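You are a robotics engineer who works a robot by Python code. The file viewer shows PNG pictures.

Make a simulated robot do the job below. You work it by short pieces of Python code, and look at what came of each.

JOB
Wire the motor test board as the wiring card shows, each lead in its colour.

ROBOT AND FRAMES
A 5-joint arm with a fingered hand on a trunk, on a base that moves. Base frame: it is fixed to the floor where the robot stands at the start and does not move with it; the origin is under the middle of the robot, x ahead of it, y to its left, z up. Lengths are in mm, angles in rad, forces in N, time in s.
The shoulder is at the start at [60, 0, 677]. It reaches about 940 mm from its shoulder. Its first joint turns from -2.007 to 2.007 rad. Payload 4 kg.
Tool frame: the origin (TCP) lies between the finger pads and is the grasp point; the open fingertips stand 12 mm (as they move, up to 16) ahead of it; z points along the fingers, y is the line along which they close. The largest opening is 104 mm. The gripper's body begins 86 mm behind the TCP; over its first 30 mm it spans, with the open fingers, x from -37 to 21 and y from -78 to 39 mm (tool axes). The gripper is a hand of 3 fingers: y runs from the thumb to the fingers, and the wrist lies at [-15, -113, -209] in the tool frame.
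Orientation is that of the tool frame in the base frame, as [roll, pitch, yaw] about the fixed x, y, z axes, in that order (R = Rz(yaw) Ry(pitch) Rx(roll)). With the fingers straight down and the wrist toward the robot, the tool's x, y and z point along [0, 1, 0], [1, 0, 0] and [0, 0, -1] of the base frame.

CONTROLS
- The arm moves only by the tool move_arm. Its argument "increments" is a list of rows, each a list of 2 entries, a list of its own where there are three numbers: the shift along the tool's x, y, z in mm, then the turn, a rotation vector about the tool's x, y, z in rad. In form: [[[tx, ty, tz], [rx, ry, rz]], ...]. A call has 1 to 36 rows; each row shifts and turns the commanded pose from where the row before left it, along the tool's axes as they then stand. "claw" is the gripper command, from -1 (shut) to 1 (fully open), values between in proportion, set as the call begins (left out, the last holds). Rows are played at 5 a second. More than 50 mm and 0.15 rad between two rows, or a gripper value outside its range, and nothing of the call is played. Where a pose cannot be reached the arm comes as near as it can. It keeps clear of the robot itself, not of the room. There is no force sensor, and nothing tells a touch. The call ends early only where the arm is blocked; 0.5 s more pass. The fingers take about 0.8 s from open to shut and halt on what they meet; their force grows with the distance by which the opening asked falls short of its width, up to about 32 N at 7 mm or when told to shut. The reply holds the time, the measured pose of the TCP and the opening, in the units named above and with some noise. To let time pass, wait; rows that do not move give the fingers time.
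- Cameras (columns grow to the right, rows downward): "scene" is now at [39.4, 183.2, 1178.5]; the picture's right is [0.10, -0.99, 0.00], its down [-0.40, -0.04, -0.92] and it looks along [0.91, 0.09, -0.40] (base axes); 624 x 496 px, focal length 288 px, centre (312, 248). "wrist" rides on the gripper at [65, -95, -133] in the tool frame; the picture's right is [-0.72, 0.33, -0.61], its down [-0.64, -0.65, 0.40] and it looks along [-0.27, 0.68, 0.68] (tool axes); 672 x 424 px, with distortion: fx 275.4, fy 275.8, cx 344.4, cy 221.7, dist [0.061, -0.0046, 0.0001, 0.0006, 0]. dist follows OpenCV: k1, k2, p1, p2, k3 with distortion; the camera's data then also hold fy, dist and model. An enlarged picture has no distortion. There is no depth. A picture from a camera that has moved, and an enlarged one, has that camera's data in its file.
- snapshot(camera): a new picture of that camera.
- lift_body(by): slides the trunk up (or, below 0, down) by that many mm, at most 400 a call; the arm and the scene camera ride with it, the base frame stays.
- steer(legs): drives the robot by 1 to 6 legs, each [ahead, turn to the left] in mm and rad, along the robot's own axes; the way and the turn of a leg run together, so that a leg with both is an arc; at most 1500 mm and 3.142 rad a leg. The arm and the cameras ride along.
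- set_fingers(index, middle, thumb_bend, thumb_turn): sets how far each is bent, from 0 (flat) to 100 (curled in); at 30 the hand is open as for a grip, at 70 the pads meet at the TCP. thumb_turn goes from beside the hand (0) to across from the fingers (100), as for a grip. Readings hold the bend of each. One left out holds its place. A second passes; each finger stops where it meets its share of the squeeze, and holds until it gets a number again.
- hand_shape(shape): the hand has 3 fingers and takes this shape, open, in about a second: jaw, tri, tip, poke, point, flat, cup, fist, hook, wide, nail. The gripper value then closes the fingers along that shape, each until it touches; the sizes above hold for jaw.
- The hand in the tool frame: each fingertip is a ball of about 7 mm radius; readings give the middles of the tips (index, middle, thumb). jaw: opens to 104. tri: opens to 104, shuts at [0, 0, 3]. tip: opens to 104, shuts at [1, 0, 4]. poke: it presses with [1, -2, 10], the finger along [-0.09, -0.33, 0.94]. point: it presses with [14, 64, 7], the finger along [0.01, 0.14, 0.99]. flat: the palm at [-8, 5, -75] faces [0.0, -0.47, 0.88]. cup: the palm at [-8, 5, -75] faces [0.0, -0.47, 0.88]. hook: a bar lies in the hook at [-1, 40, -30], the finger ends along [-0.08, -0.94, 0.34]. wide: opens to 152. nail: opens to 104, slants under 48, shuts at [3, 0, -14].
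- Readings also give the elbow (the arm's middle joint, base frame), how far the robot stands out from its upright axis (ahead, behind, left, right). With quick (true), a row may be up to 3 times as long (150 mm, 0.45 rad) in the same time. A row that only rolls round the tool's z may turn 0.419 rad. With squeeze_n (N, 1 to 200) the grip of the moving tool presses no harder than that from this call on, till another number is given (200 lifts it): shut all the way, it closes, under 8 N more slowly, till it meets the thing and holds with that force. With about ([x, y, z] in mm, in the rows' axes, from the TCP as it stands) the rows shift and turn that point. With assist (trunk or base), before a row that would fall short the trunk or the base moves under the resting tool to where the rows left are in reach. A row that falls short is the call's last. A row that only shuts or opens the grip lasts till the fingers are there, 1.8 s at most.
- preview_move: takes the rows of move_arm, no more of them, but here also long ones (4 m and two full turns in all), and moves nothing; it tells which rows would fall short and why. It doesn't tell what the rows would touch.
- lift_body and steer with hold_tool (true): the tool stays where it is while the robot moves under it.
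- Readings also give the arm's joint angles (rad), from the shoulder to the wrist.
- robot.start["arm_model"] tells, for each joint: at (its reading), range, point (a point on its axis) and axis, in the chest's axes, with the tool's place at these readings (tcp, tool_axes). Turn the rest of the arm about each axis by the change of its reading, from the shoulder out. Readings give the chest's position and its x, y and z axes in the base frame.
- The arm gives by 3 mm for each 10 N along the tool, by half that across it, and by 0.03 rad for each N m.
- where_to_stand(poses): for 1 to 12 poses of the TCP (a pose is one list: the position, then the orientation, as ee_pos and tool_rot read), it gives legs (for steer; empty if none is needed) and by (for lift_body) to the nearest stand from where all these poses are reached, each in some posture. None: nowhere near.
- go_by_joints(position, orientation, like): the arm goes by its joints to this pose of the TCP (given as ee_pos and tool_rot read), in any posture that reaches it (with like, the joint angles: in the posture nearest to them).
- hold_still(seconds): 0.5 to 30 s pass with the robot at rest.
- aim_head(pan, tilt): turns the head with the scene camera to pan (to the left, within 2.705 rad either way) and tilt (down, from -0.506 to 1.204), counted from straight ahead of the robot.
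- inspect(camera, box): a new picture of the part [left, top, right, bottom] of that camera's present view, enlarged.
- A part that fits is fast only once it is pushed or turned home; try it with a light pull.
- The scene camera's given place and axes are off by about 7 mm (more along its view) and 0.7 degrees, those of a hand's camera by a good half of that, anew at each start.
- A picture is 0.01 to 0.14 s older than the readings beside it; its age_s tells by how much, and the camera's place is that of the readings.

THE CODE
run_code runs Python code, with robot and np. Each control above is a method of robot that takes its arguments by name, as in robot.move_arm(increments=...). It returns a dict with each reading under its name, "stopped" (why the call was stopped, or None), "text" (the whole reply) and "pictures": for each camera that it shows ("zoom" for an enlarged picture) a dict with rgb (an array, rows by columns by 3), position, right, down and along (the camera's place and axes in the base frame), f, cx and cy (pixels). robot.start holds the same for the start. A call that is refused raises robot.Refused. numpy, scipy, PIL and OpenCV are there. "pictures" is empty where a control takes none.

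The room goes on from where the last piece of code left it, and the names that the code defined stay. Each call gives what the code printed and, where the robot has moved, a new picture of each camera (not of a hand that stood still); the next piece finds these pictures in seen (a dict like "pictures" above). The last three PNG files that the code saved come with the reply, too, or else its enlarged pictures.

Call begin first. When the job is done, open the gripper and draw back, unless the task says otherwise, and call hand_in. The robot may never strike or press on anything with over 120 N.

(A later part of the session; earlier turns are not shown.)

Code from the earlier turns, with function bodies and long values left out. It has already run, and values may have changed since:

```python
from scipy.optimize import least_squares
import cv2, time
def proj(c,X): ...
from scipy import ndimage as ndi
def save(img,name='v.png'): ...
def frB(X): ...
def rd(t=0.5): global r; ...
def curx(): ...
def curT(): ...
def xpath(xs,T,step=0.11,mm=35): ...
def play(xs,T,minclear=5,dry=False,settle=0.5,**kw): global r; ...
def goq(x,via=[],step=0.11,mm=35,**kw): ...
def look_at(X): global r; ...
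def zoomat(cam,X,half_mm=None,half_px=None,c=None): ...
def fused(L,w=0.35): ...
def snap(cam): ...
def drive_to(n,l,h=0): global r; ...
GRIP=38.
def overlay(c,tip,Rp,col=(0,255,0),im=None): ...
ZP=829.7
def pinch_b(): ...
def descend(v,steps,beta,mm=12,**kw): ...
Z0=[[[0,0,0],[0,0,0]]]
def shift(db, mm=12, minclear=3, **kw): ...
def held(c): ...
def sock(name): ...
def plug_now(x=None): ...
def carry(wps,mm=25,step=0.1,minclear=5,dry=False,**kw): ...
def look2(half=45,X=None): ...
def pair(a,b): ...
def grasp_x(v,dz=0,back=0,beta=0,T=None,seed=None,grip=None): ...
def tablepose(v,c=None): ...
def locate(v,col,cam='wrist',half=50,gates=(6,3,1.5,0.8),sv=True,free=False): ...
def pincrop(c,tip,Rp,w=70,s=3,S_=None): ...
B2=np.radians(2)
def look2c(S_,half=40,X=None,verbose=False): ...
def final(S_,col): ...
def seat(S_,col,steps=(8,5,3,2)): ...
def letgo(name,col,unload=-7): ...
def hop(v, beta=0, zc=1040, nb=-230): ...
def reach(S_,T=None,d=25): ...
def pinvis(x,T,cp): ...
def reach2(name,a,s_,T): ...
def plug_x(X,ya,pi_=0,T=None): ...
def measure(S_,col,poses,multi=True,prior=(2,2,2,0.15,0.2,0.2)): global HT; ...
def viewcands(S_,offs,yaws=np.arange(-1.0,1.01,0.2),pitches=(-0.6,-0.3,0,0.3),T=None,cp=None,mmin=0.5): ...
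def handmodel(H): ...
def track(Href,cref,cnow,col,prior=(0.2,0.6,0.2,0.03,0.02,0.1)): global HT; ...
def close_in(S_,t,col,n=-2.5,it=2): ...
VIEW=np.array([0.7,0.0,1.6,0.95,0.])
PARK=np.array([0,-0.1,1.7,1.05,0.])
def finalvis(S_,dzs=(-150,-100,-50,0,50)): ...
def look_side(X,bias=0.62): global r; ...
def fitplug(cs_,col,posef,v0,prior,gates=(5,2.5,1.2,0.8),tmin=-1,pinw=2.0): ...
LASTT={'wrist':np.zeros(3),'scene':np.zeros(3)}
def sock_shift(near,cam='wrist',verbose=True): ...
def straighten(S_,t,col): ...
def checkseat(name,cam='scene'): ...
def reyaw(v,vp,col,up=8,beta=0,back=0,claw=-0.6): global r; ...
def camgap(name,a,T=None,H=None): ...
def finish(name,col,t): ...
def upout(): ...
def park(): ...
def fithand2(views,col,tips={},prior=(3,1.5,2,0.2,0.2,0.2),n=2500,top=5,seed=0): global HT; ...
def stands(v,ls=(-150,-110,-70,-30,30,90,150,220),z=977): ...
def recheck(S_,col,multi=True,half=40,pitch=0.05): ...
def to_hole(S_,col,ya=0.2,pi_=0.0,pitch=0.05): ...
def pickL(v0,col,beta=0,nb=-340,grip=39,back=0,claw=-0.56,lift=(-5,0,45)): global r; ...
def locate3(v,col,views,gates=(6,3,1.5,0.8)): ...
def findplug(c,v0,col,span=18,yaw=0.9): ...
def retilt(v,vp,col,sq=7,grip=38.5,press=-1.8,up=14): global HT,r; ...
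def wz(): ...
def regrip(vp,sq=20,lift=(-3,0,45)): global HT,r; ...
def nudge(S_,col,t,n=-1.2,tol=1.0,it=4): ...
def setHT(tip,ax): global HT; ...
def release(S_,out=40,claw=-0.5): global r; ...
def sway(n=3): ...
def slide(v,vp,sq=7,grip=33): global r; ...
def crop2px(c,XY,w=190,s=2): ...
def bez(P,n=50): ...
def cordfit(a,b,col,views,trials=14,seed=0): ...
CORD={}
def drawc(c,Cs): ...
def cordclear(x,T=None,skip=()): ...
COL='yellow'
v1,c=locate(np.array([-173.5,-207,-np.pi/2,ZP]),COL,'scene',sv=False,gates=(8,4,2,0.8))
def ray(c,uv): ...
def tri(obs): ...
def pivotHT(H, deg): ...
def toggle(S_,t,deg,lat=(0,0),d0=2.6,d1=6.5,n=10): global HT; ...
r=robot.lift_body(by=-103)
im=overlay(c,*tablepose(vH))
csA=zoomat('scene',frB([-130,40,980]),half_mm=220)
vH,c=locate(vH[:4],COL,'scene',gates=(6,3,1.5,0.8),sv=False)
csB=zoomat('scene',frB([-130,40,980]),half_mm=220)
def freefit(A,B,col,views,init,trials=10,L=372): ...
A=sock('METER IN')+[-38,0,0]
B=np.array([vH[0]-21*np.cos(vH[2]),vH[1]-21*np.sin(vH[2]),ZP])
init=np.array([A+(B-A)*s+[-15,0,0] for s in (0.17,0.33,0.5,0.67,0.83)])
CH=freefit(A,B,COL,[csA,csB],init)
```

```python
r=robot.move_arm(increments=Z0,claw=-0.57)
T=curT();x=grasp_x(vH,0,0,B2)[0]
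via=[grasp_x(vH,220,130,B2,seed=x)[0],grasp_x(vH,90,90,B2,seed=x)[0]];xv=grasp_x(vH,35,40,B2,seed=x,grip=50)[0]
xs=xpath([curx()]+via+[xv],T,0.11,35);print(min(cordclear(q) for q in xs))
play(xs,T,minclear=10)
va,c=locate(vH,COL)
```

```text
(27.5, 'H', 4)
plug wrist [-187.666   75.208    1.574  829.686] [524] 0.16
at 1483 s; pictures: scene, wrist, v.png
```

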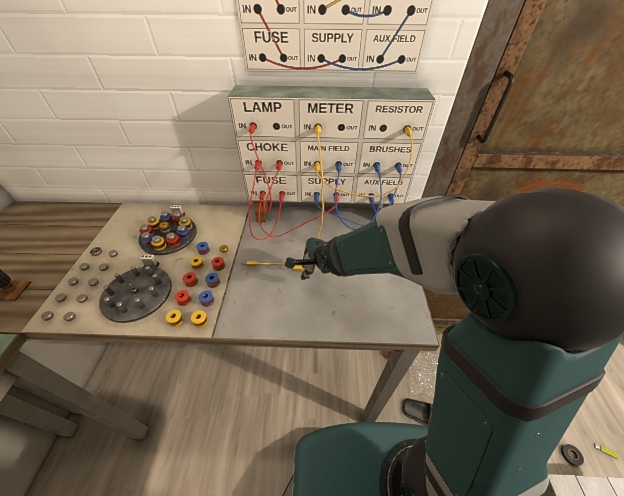

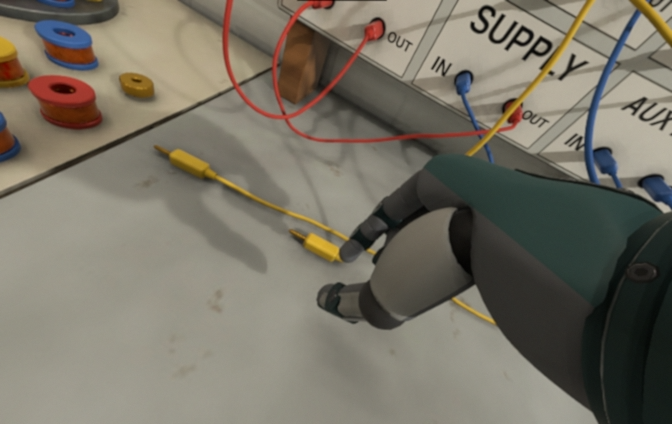

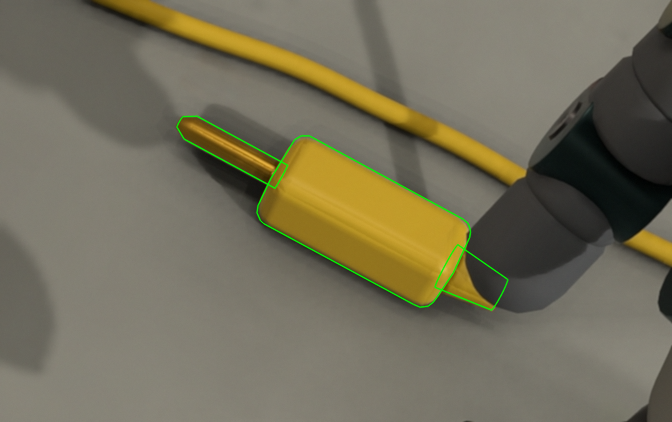

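```python
v=vH*0.4+va*0.6;v[3]=ZP
descend(v,[(28,25),(19,2),(5,2)],B2,grip=36.5,mm=8);descend(v,[(0,2)],B2,grip=36.5)
vb,c=locate(v,COL,sv=False);cs=zoomat('scene',frB([v[0],v[1],ZP+25]),half_mm=70);save(pair(overlay(c,*tablepose(vb)),cs['rgb']))
```

```text
pinch [-190.7   70.3  836.7] err [-0.8  0.4 -1.4] ee err [-1.8  0.6 -2.2]
pinch [-190.    69.8  834.7] err [-0.1 -0.1  1.6] ee err [-0.2 -0.8  0.7]
plug wrist [-187.182   75.106    1.579  829.7  ] [479] 0.14
at 1486 s; pictures: scene, wrist, v.png
```

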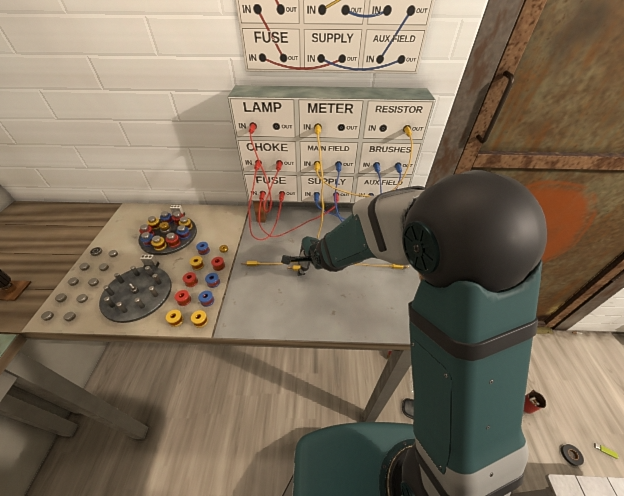

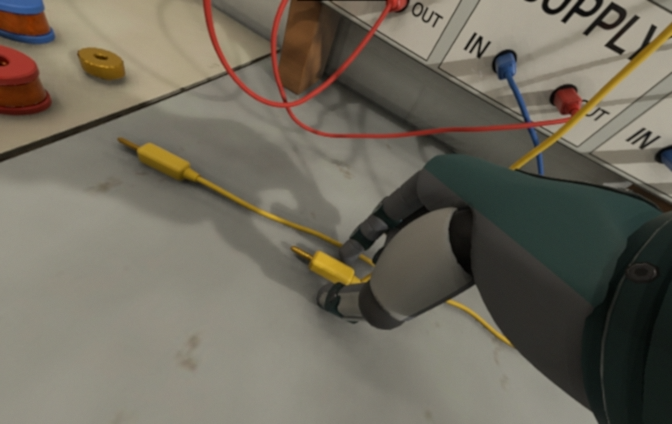

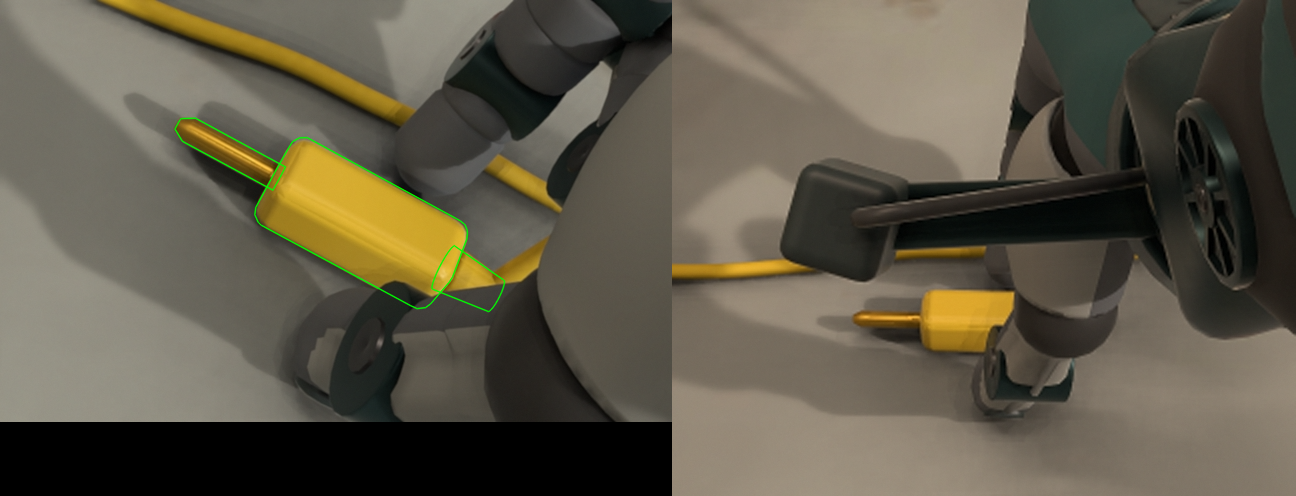

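```python
descend(vb,[(-1,1)],B2,grip=37)
r=robot.move_arm(increments=Z0,claw=-1,squeeze_n=25);rd()
p0,R0=fused(r);tip,Rp=tablepose(vb[:4]);t_,R_=R0.T@(tip-p0),R0.T@Rp
t_[1]+=-0.5-(t_-GRIP*R_[:,0])[1];HT=(t_,R_)
print('shut',r['width'],r['fingertips'][0],r['fingertips'][2],pinch_b().round(1))
shift([0,0,20],mm=6,settle=0);shift([-20,0,35],mm=8)
if sway(3)>1.5: r=robot.set_fingers(thumb_turn=100);sway(2)
Vv=look2(45);save(pair(*[overlay(c,*held(c)) for c in Vv]));print(plug_now())
```

```text
pinch [-188.5   67.9  834.1] err [-0.4 -1.2  2. ] ee err [-0.7 -0.4  1.7]
shut 0.1 [2.3, 3.5, 4.2] [0.5, -15.9, 4.3] [-189.    68.4  834.1]
thumb x [-5.0, -5.0, -5.0] 0.1
(array([-209.02 ,  106.011,  879.567]), 1.5805927619144637, 0.00961065667260567)
at 1495 s; pictures: scene, wrist, v.png
```

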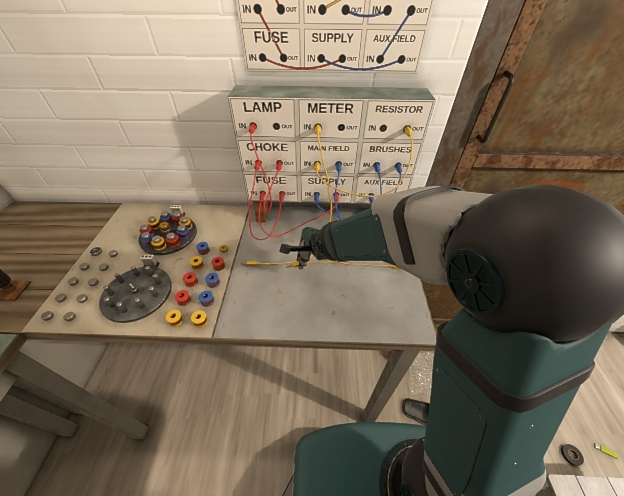

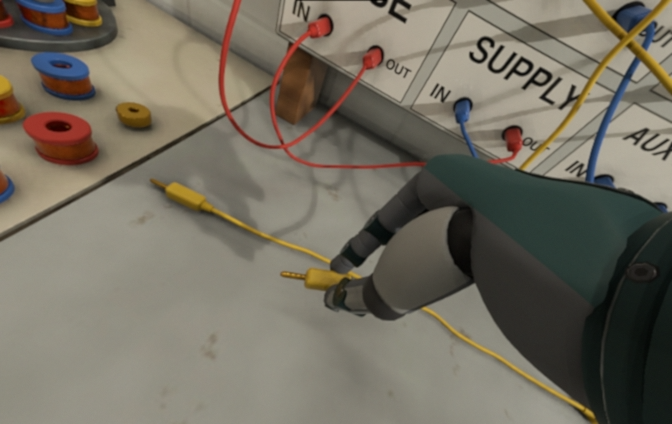

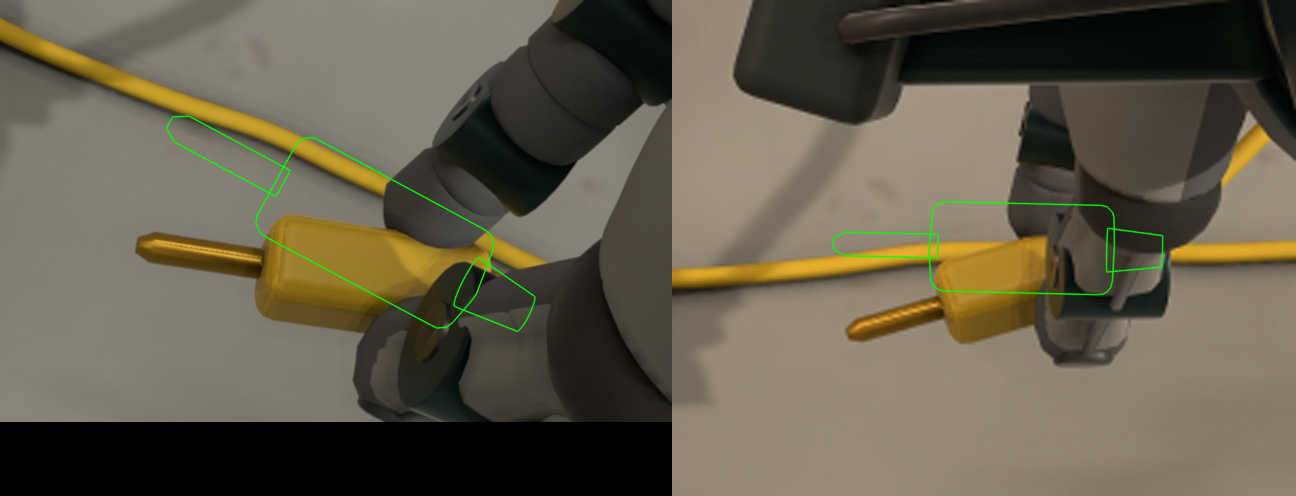

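```python
print(r['fingertips'],r['bend'],r['shape'])
def fromtips(Vv,uvs):
    X,e=tri([(c,np.array(uv,float)) for c,uv in zip(Vv,uvs)]);p,R=Vv[0]['tool'];return R.T@(frB(X)-p),e
tp,e=fromtips(Vv,[(137,245),(847-672,333)]);bs,e2=fromtips(Vv,[(262,262),(942-672,306)]);print(tp,e,bs,e2,np.linalg.norm(tp-bs))
setHT(tp,tp-bs);fithand2(Vv,COL,prior=(1.5,1.5,1.5,0.25,0.1,0.1),n=1200,top=4)
save(pair(*[overlay(c,*held(c)) for c in Vv]));print(HT[1].round(2),(HT[0]-38*HT[1][:,0]).round(1))
```

```text
[[2.2, 4.2, 3.9], [-8.3, -2.9, -58.3], [-5.0, -15.6, 3.7]] [68.0, 100.0, 70.0, 100.0] tip
[ 30.38  -17.581  19.84 ] 0.5793202228880763 [ 16.524 -12.25   14.069] 0.4976724045758846 15.92858895980257
fit2 47.3 [ 0.185  0.093 -0.317 -0.296  0.009 -0.01 ] [370, 271] 0.2 tip [ 30.4 -17.4  20.5] axis [ 0.87  -0.325  0.37 ] tilt 21.7 grip 38.2
[[ 0.87 -0.4   0.29]
 [-0.32 -0.91 -0.27]
 [ 0.37  0.14 -0.92]] [-2.7 -5.   6.4]
at 1495 s; pictures: v.png
```

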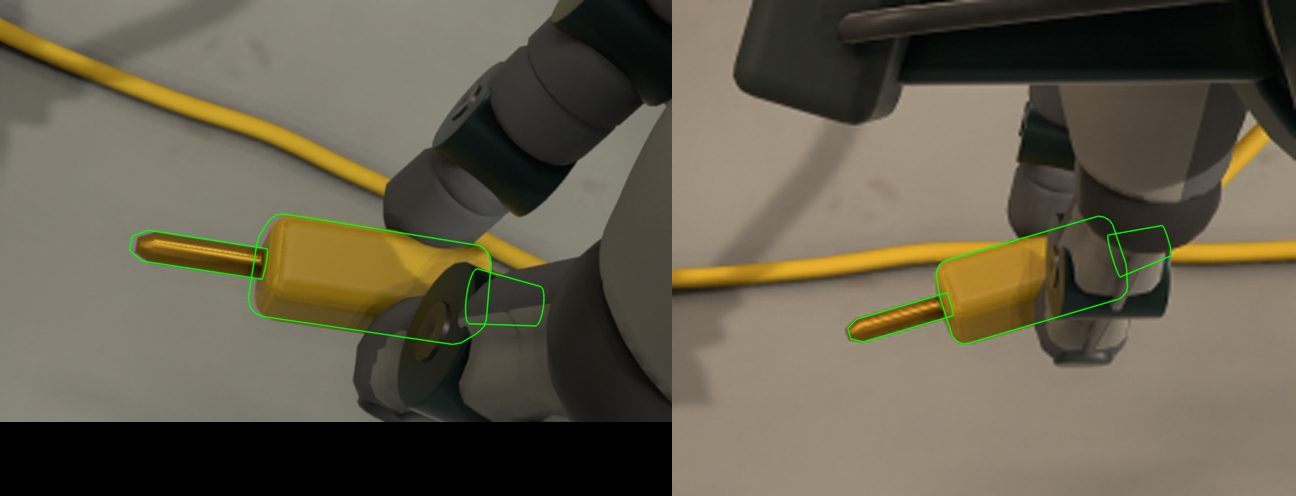

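```python
r=robot.set_fingers(thumb_turn=100);sway(2);print(r['fingertips'],r['bend'])
Vv=look2(45);save(pair(*[overlay(c,*held(c)) for c in Vv]))
```

```text
thumb x [0.3, 0.3] 6.5
[[2.6, 5.0, 4.2], [-8.3, -2.9, -58.3], [0.3, -16.5, 4.1]] [67.0, 100.0, 70.0, 100.0]
at 1497 s; pictures: scene, wrist, v.png
```

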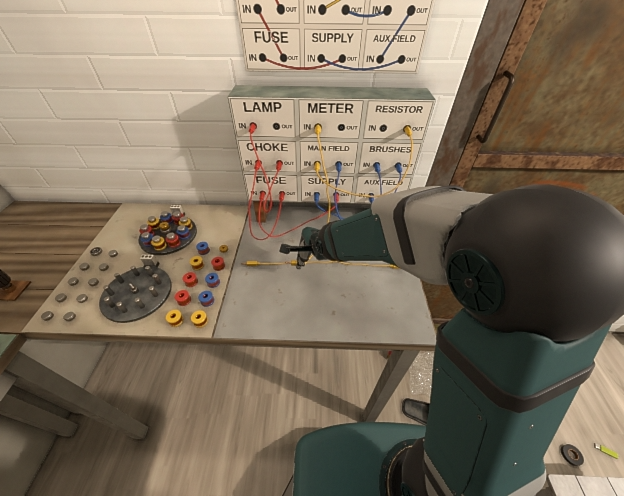

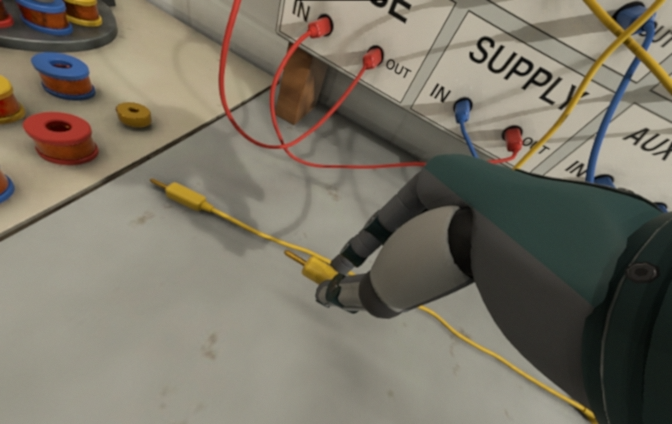

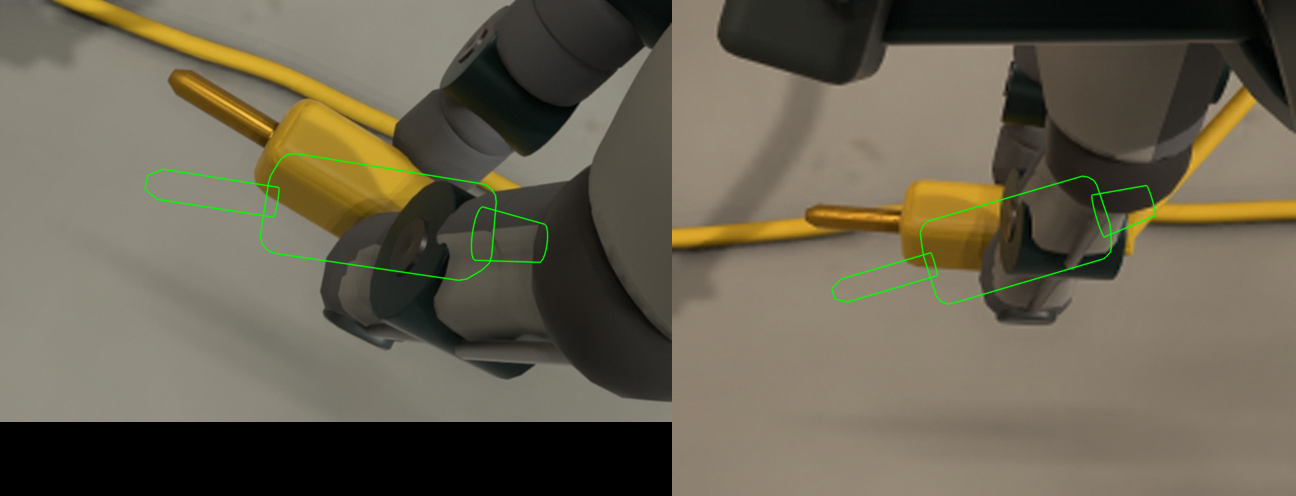

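```python
tp,e=fromtips(Vv,[(171,75),(806-672,215)]);bs,e2=fromtips(Vv,[(273,136),(903-672,220)]);print(tp,e,bs,e2,np.linalg.norm(tp-bs))
setHT(tp,tp-bs);fithand2(Vv,COL,prior=(1.5,1.5,1.5,0.25,0.1,0.1),n=1000,top=4)
S_=sock('LAMP OUT');CORD.pop('H');print(plug_now())
carry([([-245,110,980],1.4),([-235,125,1120],1.05)],mm=22)
r=robot.lift_body(by=115,hold_tool=True);rd();print(r['stopped'],r['chest position'],curx(),reach(S_),camgap('LAMP OUT',0,H=HT))
carry([([-130,125,1190],0.75),(S_+[-55,5,25],0.6)],mm=20)
look_side(frB(S_+[-55,0,10]),0.3);sway(2)
Vv=look2c(S_,45);fithand2(Vv,COL,prior=(2,1.5,2,0.15,0.2,0.1),n=1200,top=4);save(pair(*[overlay(c,*held(c)) for c in Vv]))
```

```text
[36.11  -3.258 19.401] 0.49278563748071746 [21.761 -6.376 11.139] 0.4030303683565278 16.848452814499776
fit2 34.3 [ 0.392 -0.393 -2.552 -0.021  0.017 -0.016] [348, 258] 0.25 tip [34.8 -1.3 21.8] axis [0.842 0.205 0.498] tilt 29.9 grip 37.9
(array([-209.51 ,  106.707,  876.938]), 1.3562520173386305, -0.20557199467792223)
None [219.4, -101.7, 1094.8] [-0.426 -0.103  2.161  0.387  0.984] (array([-0.36,  0.5 ,  1.33,  0.71,  2.17]), np.float64(0.0), (8.8, 'board', 0)) (np.float64(98.4), array([ -34.,   63., 1306.]))
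thumb x [0.3, 0.3] 6.4
  tw [-0.1 -0.7 -0.3] ts [ 0.1  0.6 -0.1]
fit2 39.0 [-0.552 -1.155 -3.443  0.131 -0.162  0.107] [420, 199] 0.18 tip [35.3 -4.8 19.8] axis [0.918 0.061 0.392] tilt 23.1 grip 38.2
at 1510 s; pictures: scene, wrist, v.png
```

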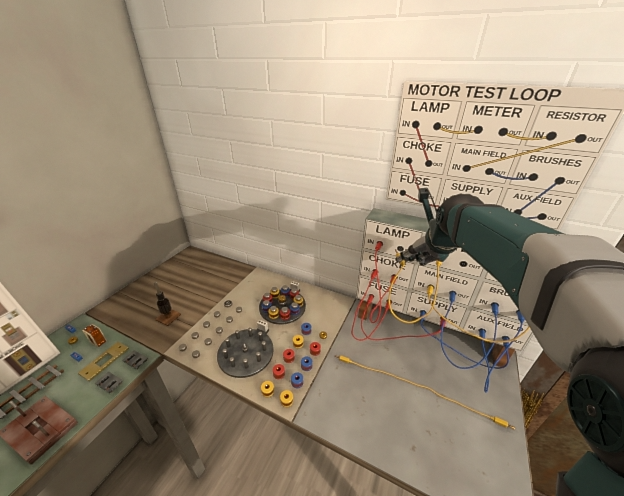

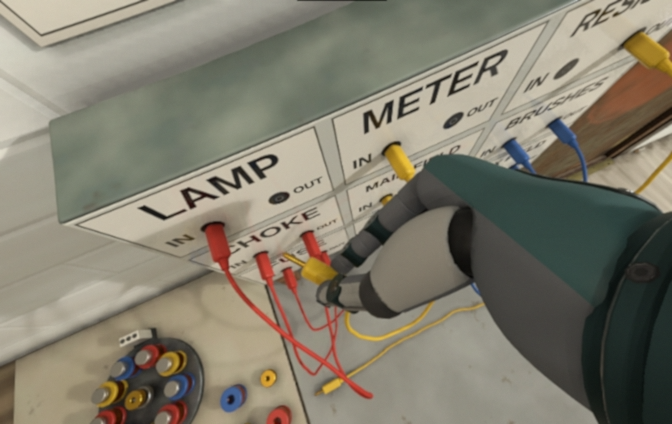

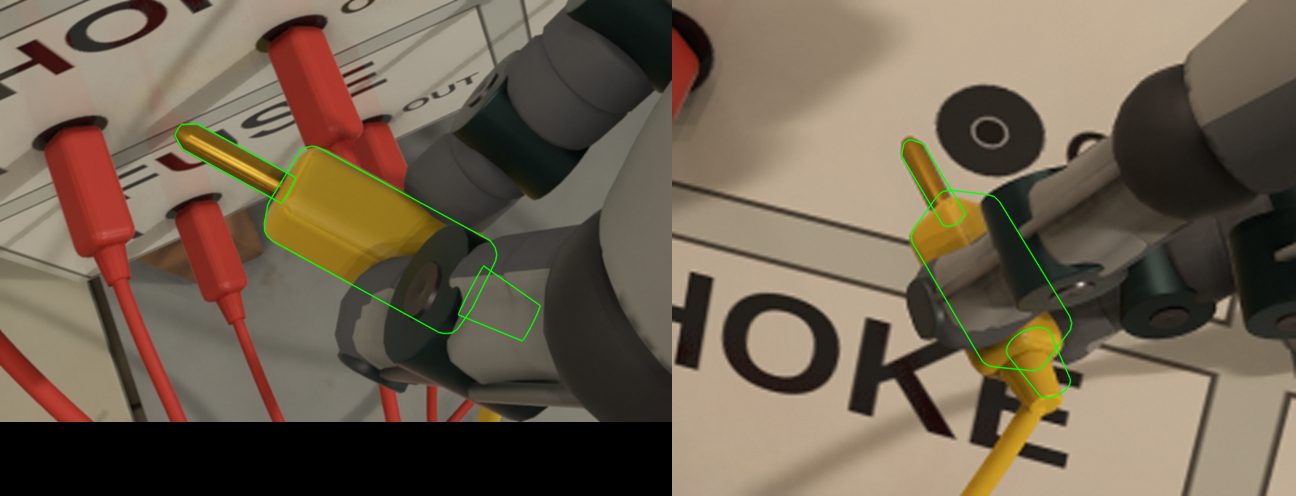

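```python
tips={0:np.array([179,131.]),1:np.array([907-672,141.])}
fithand2(Vv,COL,tips=tips,prior=(3,4,4,0.2,0.2,0.15),top=10,seed=2)
save(pair(*[overlay(c,*held(c)) for c in Vv]));print(plug_now())
```

```text
fit2 51.3 [ 0.138 -1.082 -2.718  0.058 -0.081  0.035] [419, 302] 0.15 tip [35.4 -5.  19.5] axis [0.946 0.013 0.324] tilt 18.9 grip 38.4
(array([ -56.05 ,  136.896, 1175.237]), 0.6742179010189193, 0.2725158787422771)
at 1510 s; pictures: v.png
```

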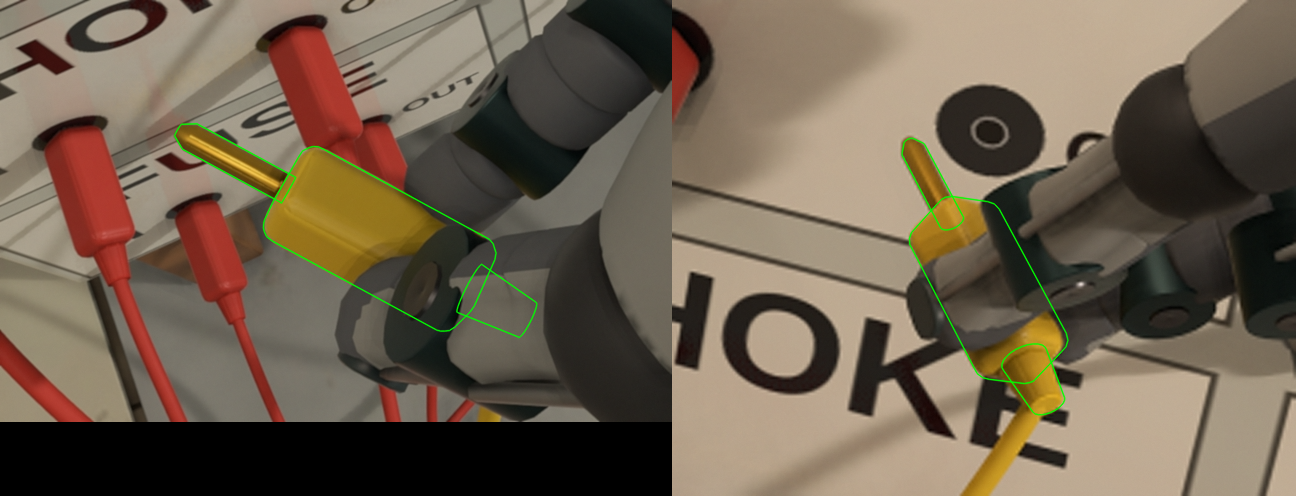

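```python
for o in viewcands(S_,[[-5,0,0]],yaws=np.arange(0,0.61,0.1),pitches=(0,0.1,0.2,0.3),mmin=-3): print(o)
t=LASTT['wrist'].copy()
carry([(S_+t+[-22,0,3],0.42,0.2),(S_+t+[-8,0,0],0.35,0.15)],mm=7,minclear=2)
t,Vv=recheck(S_,COL,pitch=0.02)
save(np.hstack([pincrop(c,*held(c),w=190,s=2,S_=S_) for c in Vv]))
```

```text
([-5, 0, 0], 0.4, 0, -2.5, array([0.67, 0.54, 0.51]), 36, array([-0.33,  0.68,  0.9 ,  1.29,  1.7 ]))
([-5, 0, 0], 0.4, 0.1, -1.6, array([0.59, 0.58, 0.56]), 42, array([-0.33,  0.58,  1.09,  1.09,  1.7 ]))
([-5, 0, 0], 0.5, 0.1, 0.6, array([0.57, 0.63, 0.52]), 44, array([-0.33,  0.6 ,  1.07,  1.1 ,  1.59]))
([-5, 0, 0], 0.3, 0.2, -2.5, array([0.52, 0.58, 0.62]), 45, array([-0.34,  0.5 ,  1.27,  0.9 ,  1.82]))
([-5, 0, 0], 0.4, 0.2, -0.4, array([0.51, 0.62, 0.59]), 47, array([-0.33,  0.51,  1.25,  0.91,  1.71]))
([-5, 0, 0], 0.5, 0.2, 1.6, array([0.49, 0.67, 0.57]), 49, array([-0.33,  0.52,  1.23,  0.91,  1.6 ]))
([-5, 0, 0], 0.1, 0.3, -2.6, array([0.44, 0.57, 0.7 ]), 50, array([-0.36,  0.43,  1.45,  0.67,  2.03]))
([-5, 0, 0], 0.2, 0.3, -1.6, array([0.44, 0.6 , 0.67]), 50, array([-0.35,  0.44,  1.42,  0.7 ,  1.92]))
([-5, 0, 0], 0.3, 0.3, -0.3, array([0.44, 0.63, 0.65]), 51, array([-0.34,  0.45,  1.4 ,  0.72,  1.81]))
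([-5, 0, 0], 0.4, 0.3, 1.3, array([0.42, 0.66, 0.62]), 53, array([-0.33,  0.46,  1.38,  0.73,  1.71]))
([-5, 0, 0], 0.5, 0.3, 3.0, array([0.4 , 0.69, 0.6 ]), 55, array([-0.33,  0.47,  1.36,  0.73,  1.6 ]))
  tw [-0.8 -1.1 -0. ] ts [ 0.1  0.6 -0.2]
fit2 43.2 [-0.007 -0.041 -0.092  0.     0.003  0.   ] [479, 186] 0.16 tip [35.4 -5.  19.6] axis [0.945 0.013 0.327] tilt 19.1 grip 38.4
tip-sock [-7.9  0.5  0.6] [0.35  0.145]
at 1512 s; pictures: scene, wrist, v.png
```

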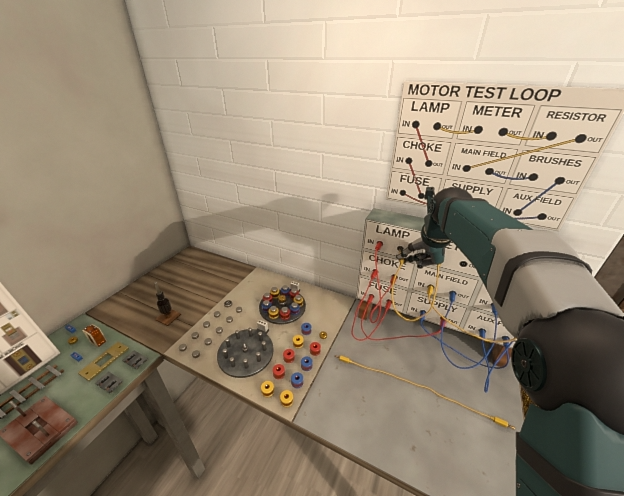

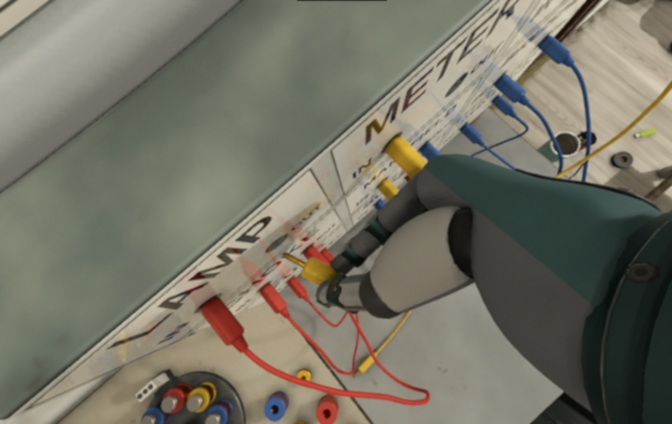

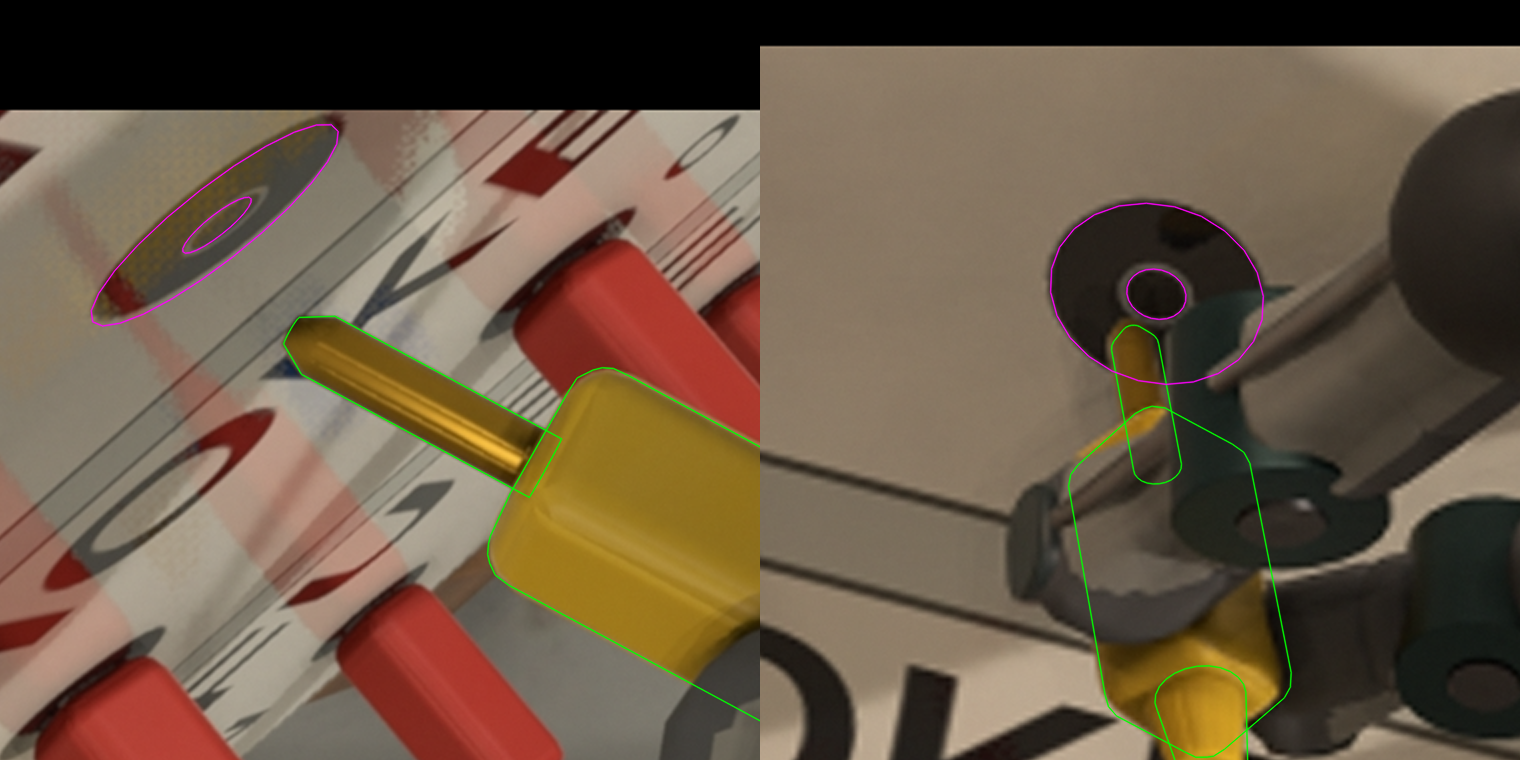

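```python
off=plug_now()[0]-S_-t;p0,ya,pi_=plug_now(curx())
carry([(p0-off+[-2.2,-0.5,0],0.3,0.12)],mm=1.5,minclear=0)
t,Vv=recheck(S_,COL,multi=False,pitch=0.01)
save(np.hstack([pincrop(c,*held(c),w=120,s=3,S_=S_) for c in Vv]))
```

```text
tw [-0.5 -0.9  0.1] ts [ 0.1  0.6 -0.2]
fit [-0.132  0.043  0.058  0.    -0.003  0.001] [471, 157] 0.17 tip [35.3 -5.1 19.5] axis [0.946 0.012 0.324] tilt 18.9 cam front 3.4
tip-sock [-2.3 -0.2 -0.4] [0.302 0.124]
at 1514 s; pictures: scene, wrist, v.png
```

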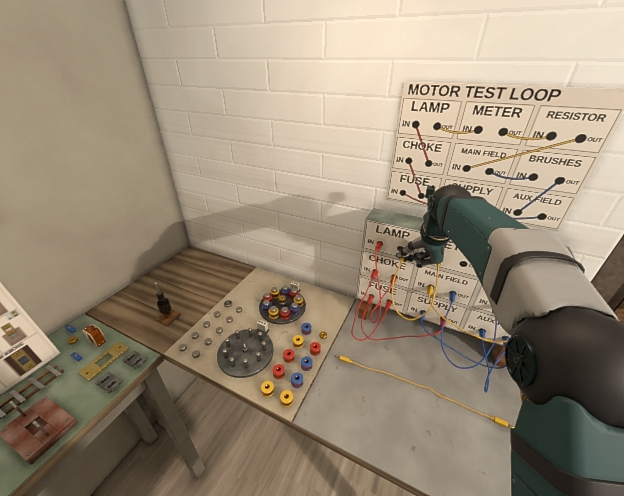

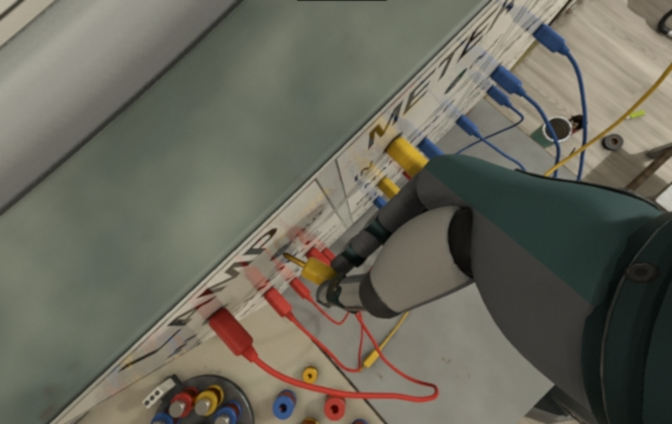

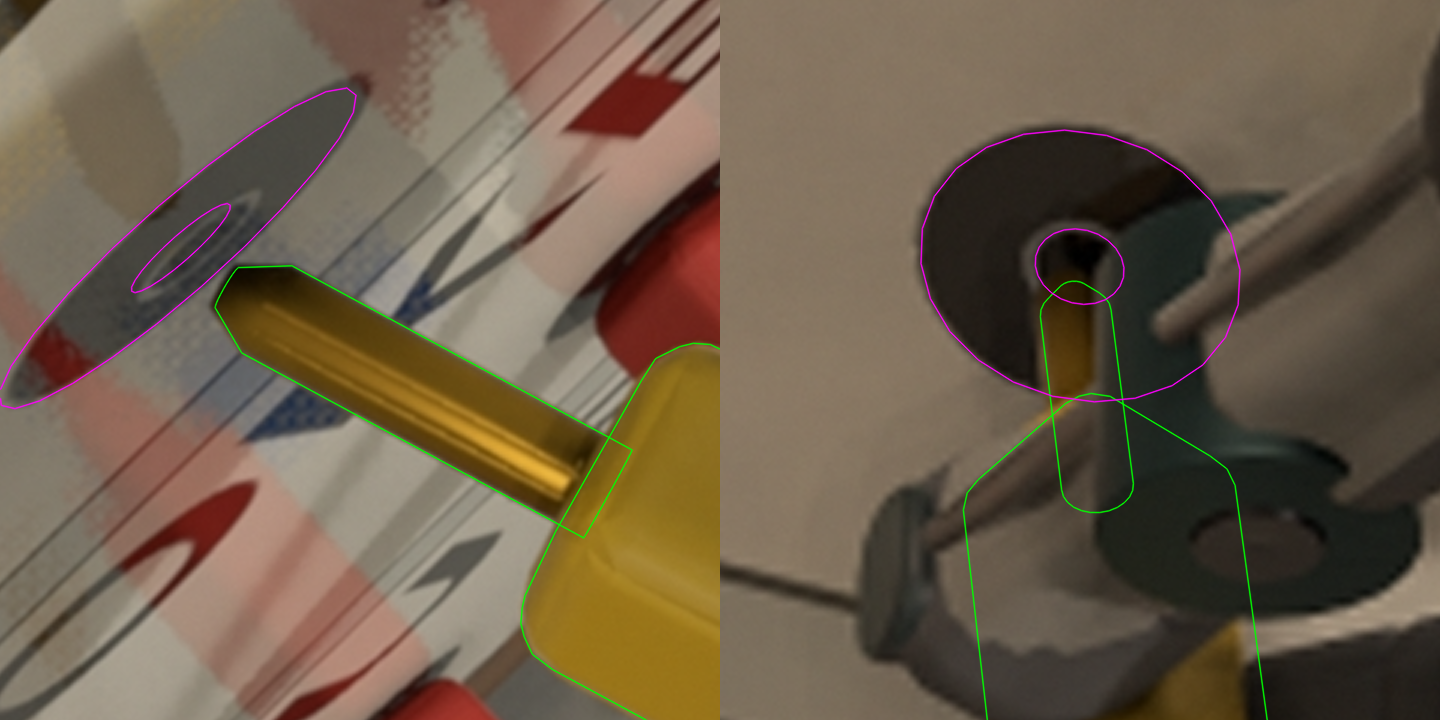

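```python
d=straighten(S_,t+[0,-0.5,0],COL);print(r['fingertips'])
```

```text
entered [ 5.  -0.5  0.3] [0.001 0.   ] 6.0
depth [ 5.44 -1.2  -0.29 -0.01  0.    0.01] [419, 64] 0.24
[[2.6, 5.0, 4.2], [-8.3, -2.9, -58.3], [0.5, -16.3, 4.7]]
at 1518 s; pictures: scene, wrist, v.png
```

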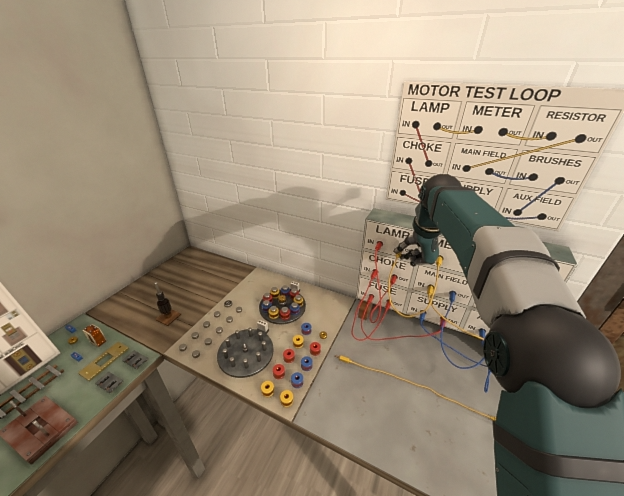

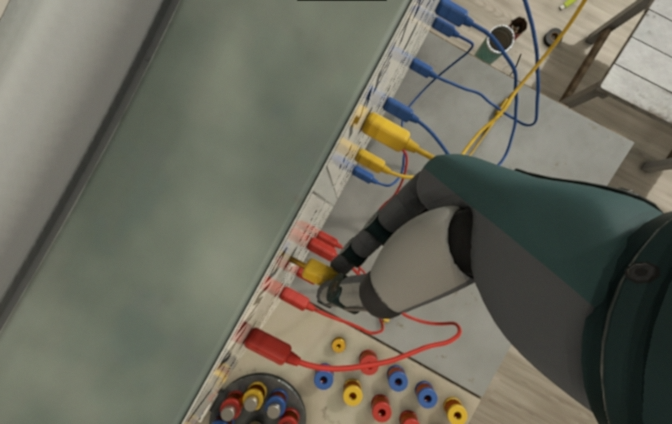

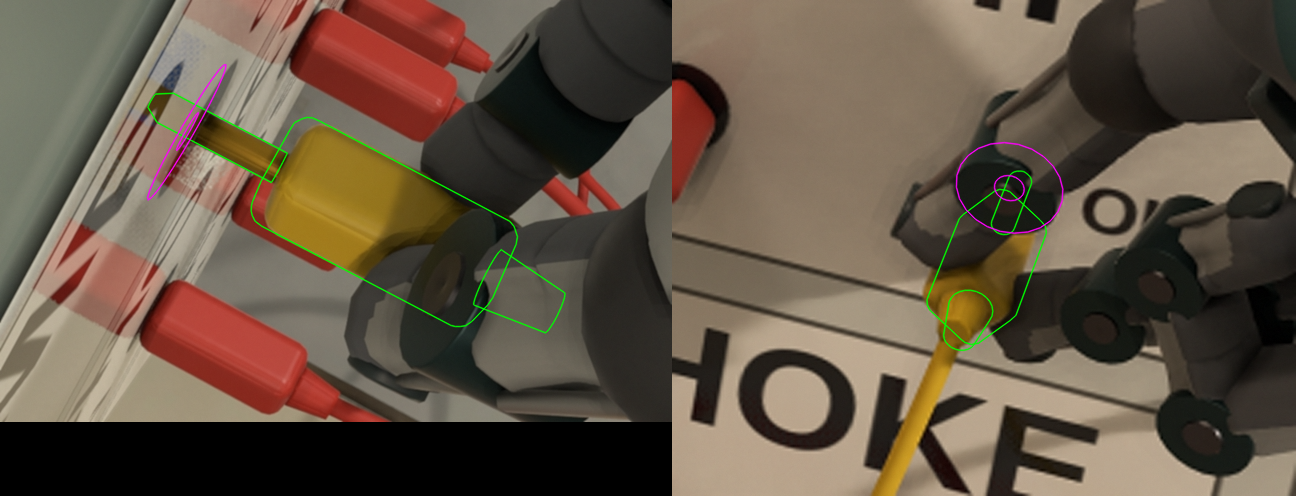

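```python
d=seat(S_,COL,(8,5,3,2.3))
```

```text
push 8 -> [11.7 -2.9  2.4] -0.005 -0.003 6.2 [2.6, 5.0, 4.2] [-1.0, -16.5, 3.9]
push 5 -> [14.8 -2.2  1.9] -0.005 -0.003 6.2 [0.7, 4.8, 3.9] [-3.0, -16.4, 3.5]
push 3 -> [19.7 -2.   1.6] -0.006 -0.003 6.4 [1.2, 5.1, 5.8] [-3.0, -16.4, 3.5]
push 2.3 -> [19.6 -2.9  1.7] -0.005 -0.003 6.5 [1.2, 5.1, 5.8] [-3.0, -16.4, 3.5]
depth [16.33 -1.23 -0.29 -0.12 -0.01  0.03] [217, 44] 0.24
at 1524 s; pictures: scene, wrist, v.png
```

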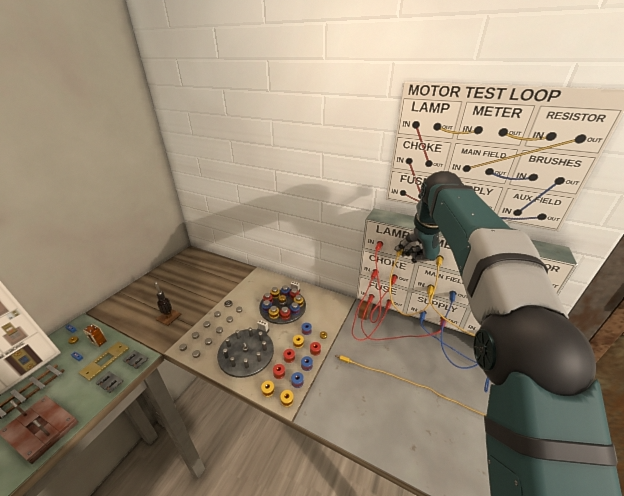

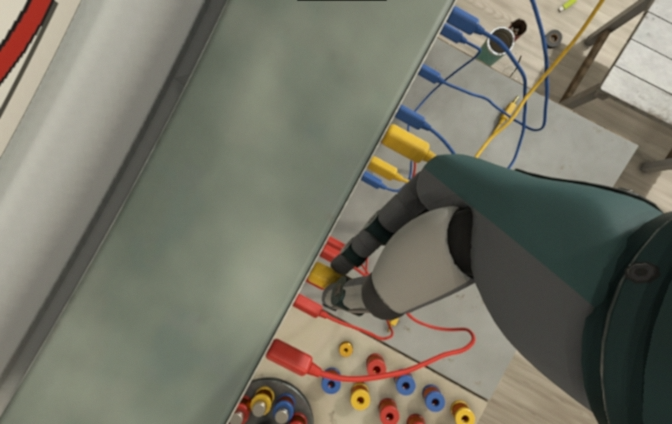

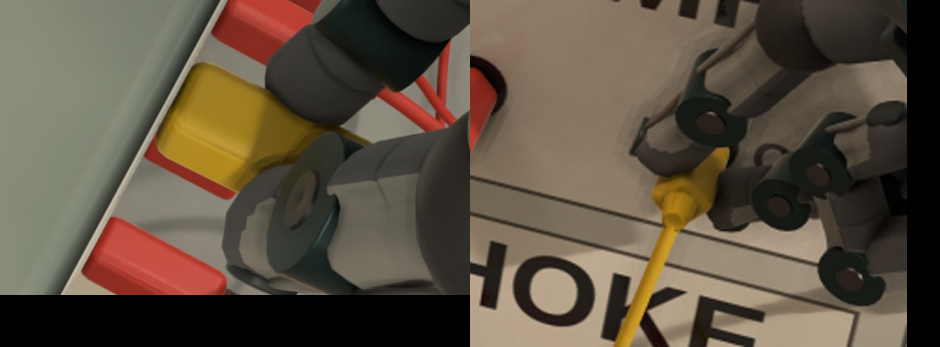

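```python
letgo('LAMP OUT',COL)
```

```text
push -7 -> [18.5 -1.6  1.2] -0.006 0.0 6.3 [1.9, 5.1, 3.7] [-1.1, -15.9, 3.6]
open 35.1 [[5.4, 29.4, 8.4], [-8.3, -2.9, -58.3], [0.0, -20.7, 2.2]] fingers
  tw [-0.2 -0.2 -0.1] ts [ 0.   0.7 -0.3]
depth [16.28 -0.1   0.13  0.    0.01  0.02] [277, 139] 0.18
at 1530 s; pictures: scene, wrist, a.png
```

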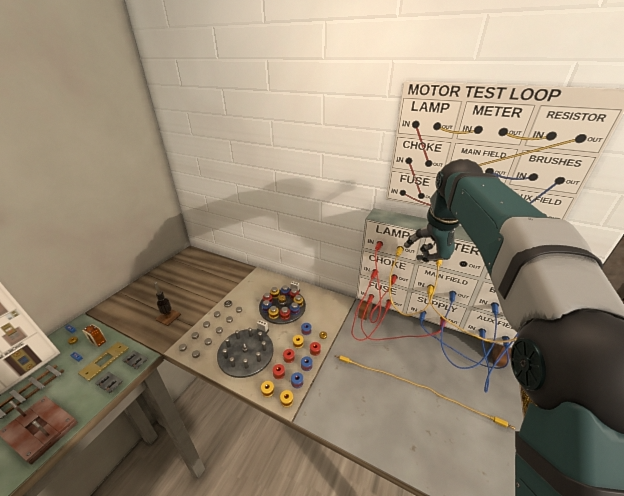

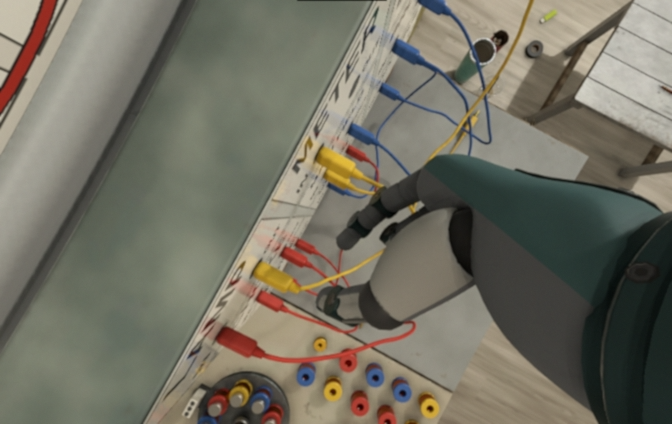

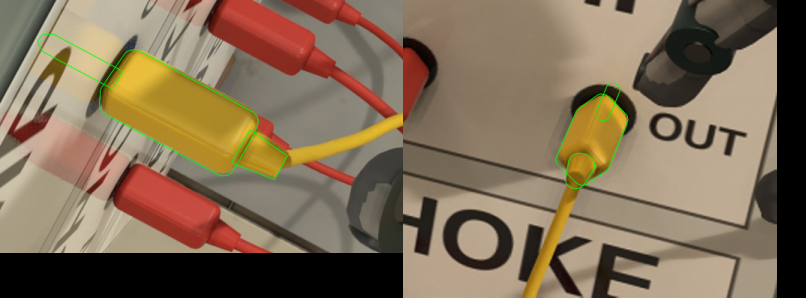

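```python
upout();goq(PARK,minclear=25);r=robot.hand_shape(shape='tip');r=robot.move_arm(increments=Z0,claw=-0.56)
r=robot.lift_body(by=-115);rd();print(r['chest position'])
look_at(frB([-150,60,930]));rd()
cs=zoomat('scene',frB([-110,60,990]),half_mm=250);cw=snap('wrist')
vI,c=locate(np.array([-177,207,np.pi/2,ZP]),COL,'scene',gates=(6,3,1.5,0.8),sv=False)
vIR,c=locate(v1,COL,'scene',gates=(6,3,1.5,0.8),sv=False)
A=sock('METER IN')+[-38,0,0];B=sock('LAMP OUT')+[-36,0,0]
CORD['H']=freefit(A,B,COL,[cs,cw],np.array([[-100,29,1140],[-130,20,1000],[-130,70,920],[-100,130,950],[-60,135,1080.]]));print(CORD['H'][::6].round())
save(pair(drawc(cs,CORD.values()),drawc(cw,[CORD['H']])))
for dz,bk in ((0,0),(10,0),(20,0),(25,20),(40,40)):
    x,e,a,_=grasp_x(vI,dz,bk,B2,grip=38);print(dz,bk,round(a),cordclear(x))
```

```text
[219.9, -100.4, 983.1]
plug scene [-176.11   207.917    1.614  829.7  ] [375] 0.17
plug scene [-173.051 -204.697   -1.611  829.7  ] [397] 0.19
cost 3.770722235366375
[[ -38.   29. 1146.]
 [ -77.   24. 1129.]
 [ -99.   24. 1102.]
 [-110.   30. 1073.]
 [-112.   43. 1046.]
 [-109.   61. 1025.]
 [-103.   81. 1014.]
 [ -94.  101. 1014.]
 [ -83.  119. 1026.]
 [ -70.  131. 1051.]
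 [ -56.  136. 1086.]
 [ -42.  134. 1126.]]
0 0 27 (3.4, 'CHOKE IN', 2)
10 0 27 (-0.3, 'CHOKE IN', 2)
20 0 27 (-1.0, 'CHOKE IN', 2)
25 20 28 (16.1, 'CHOKE IN', 2)
40 40 29 (34.3, 'CHOKE IN', 2)
at 1544 s; pictures: scene, wrist, v.png
```

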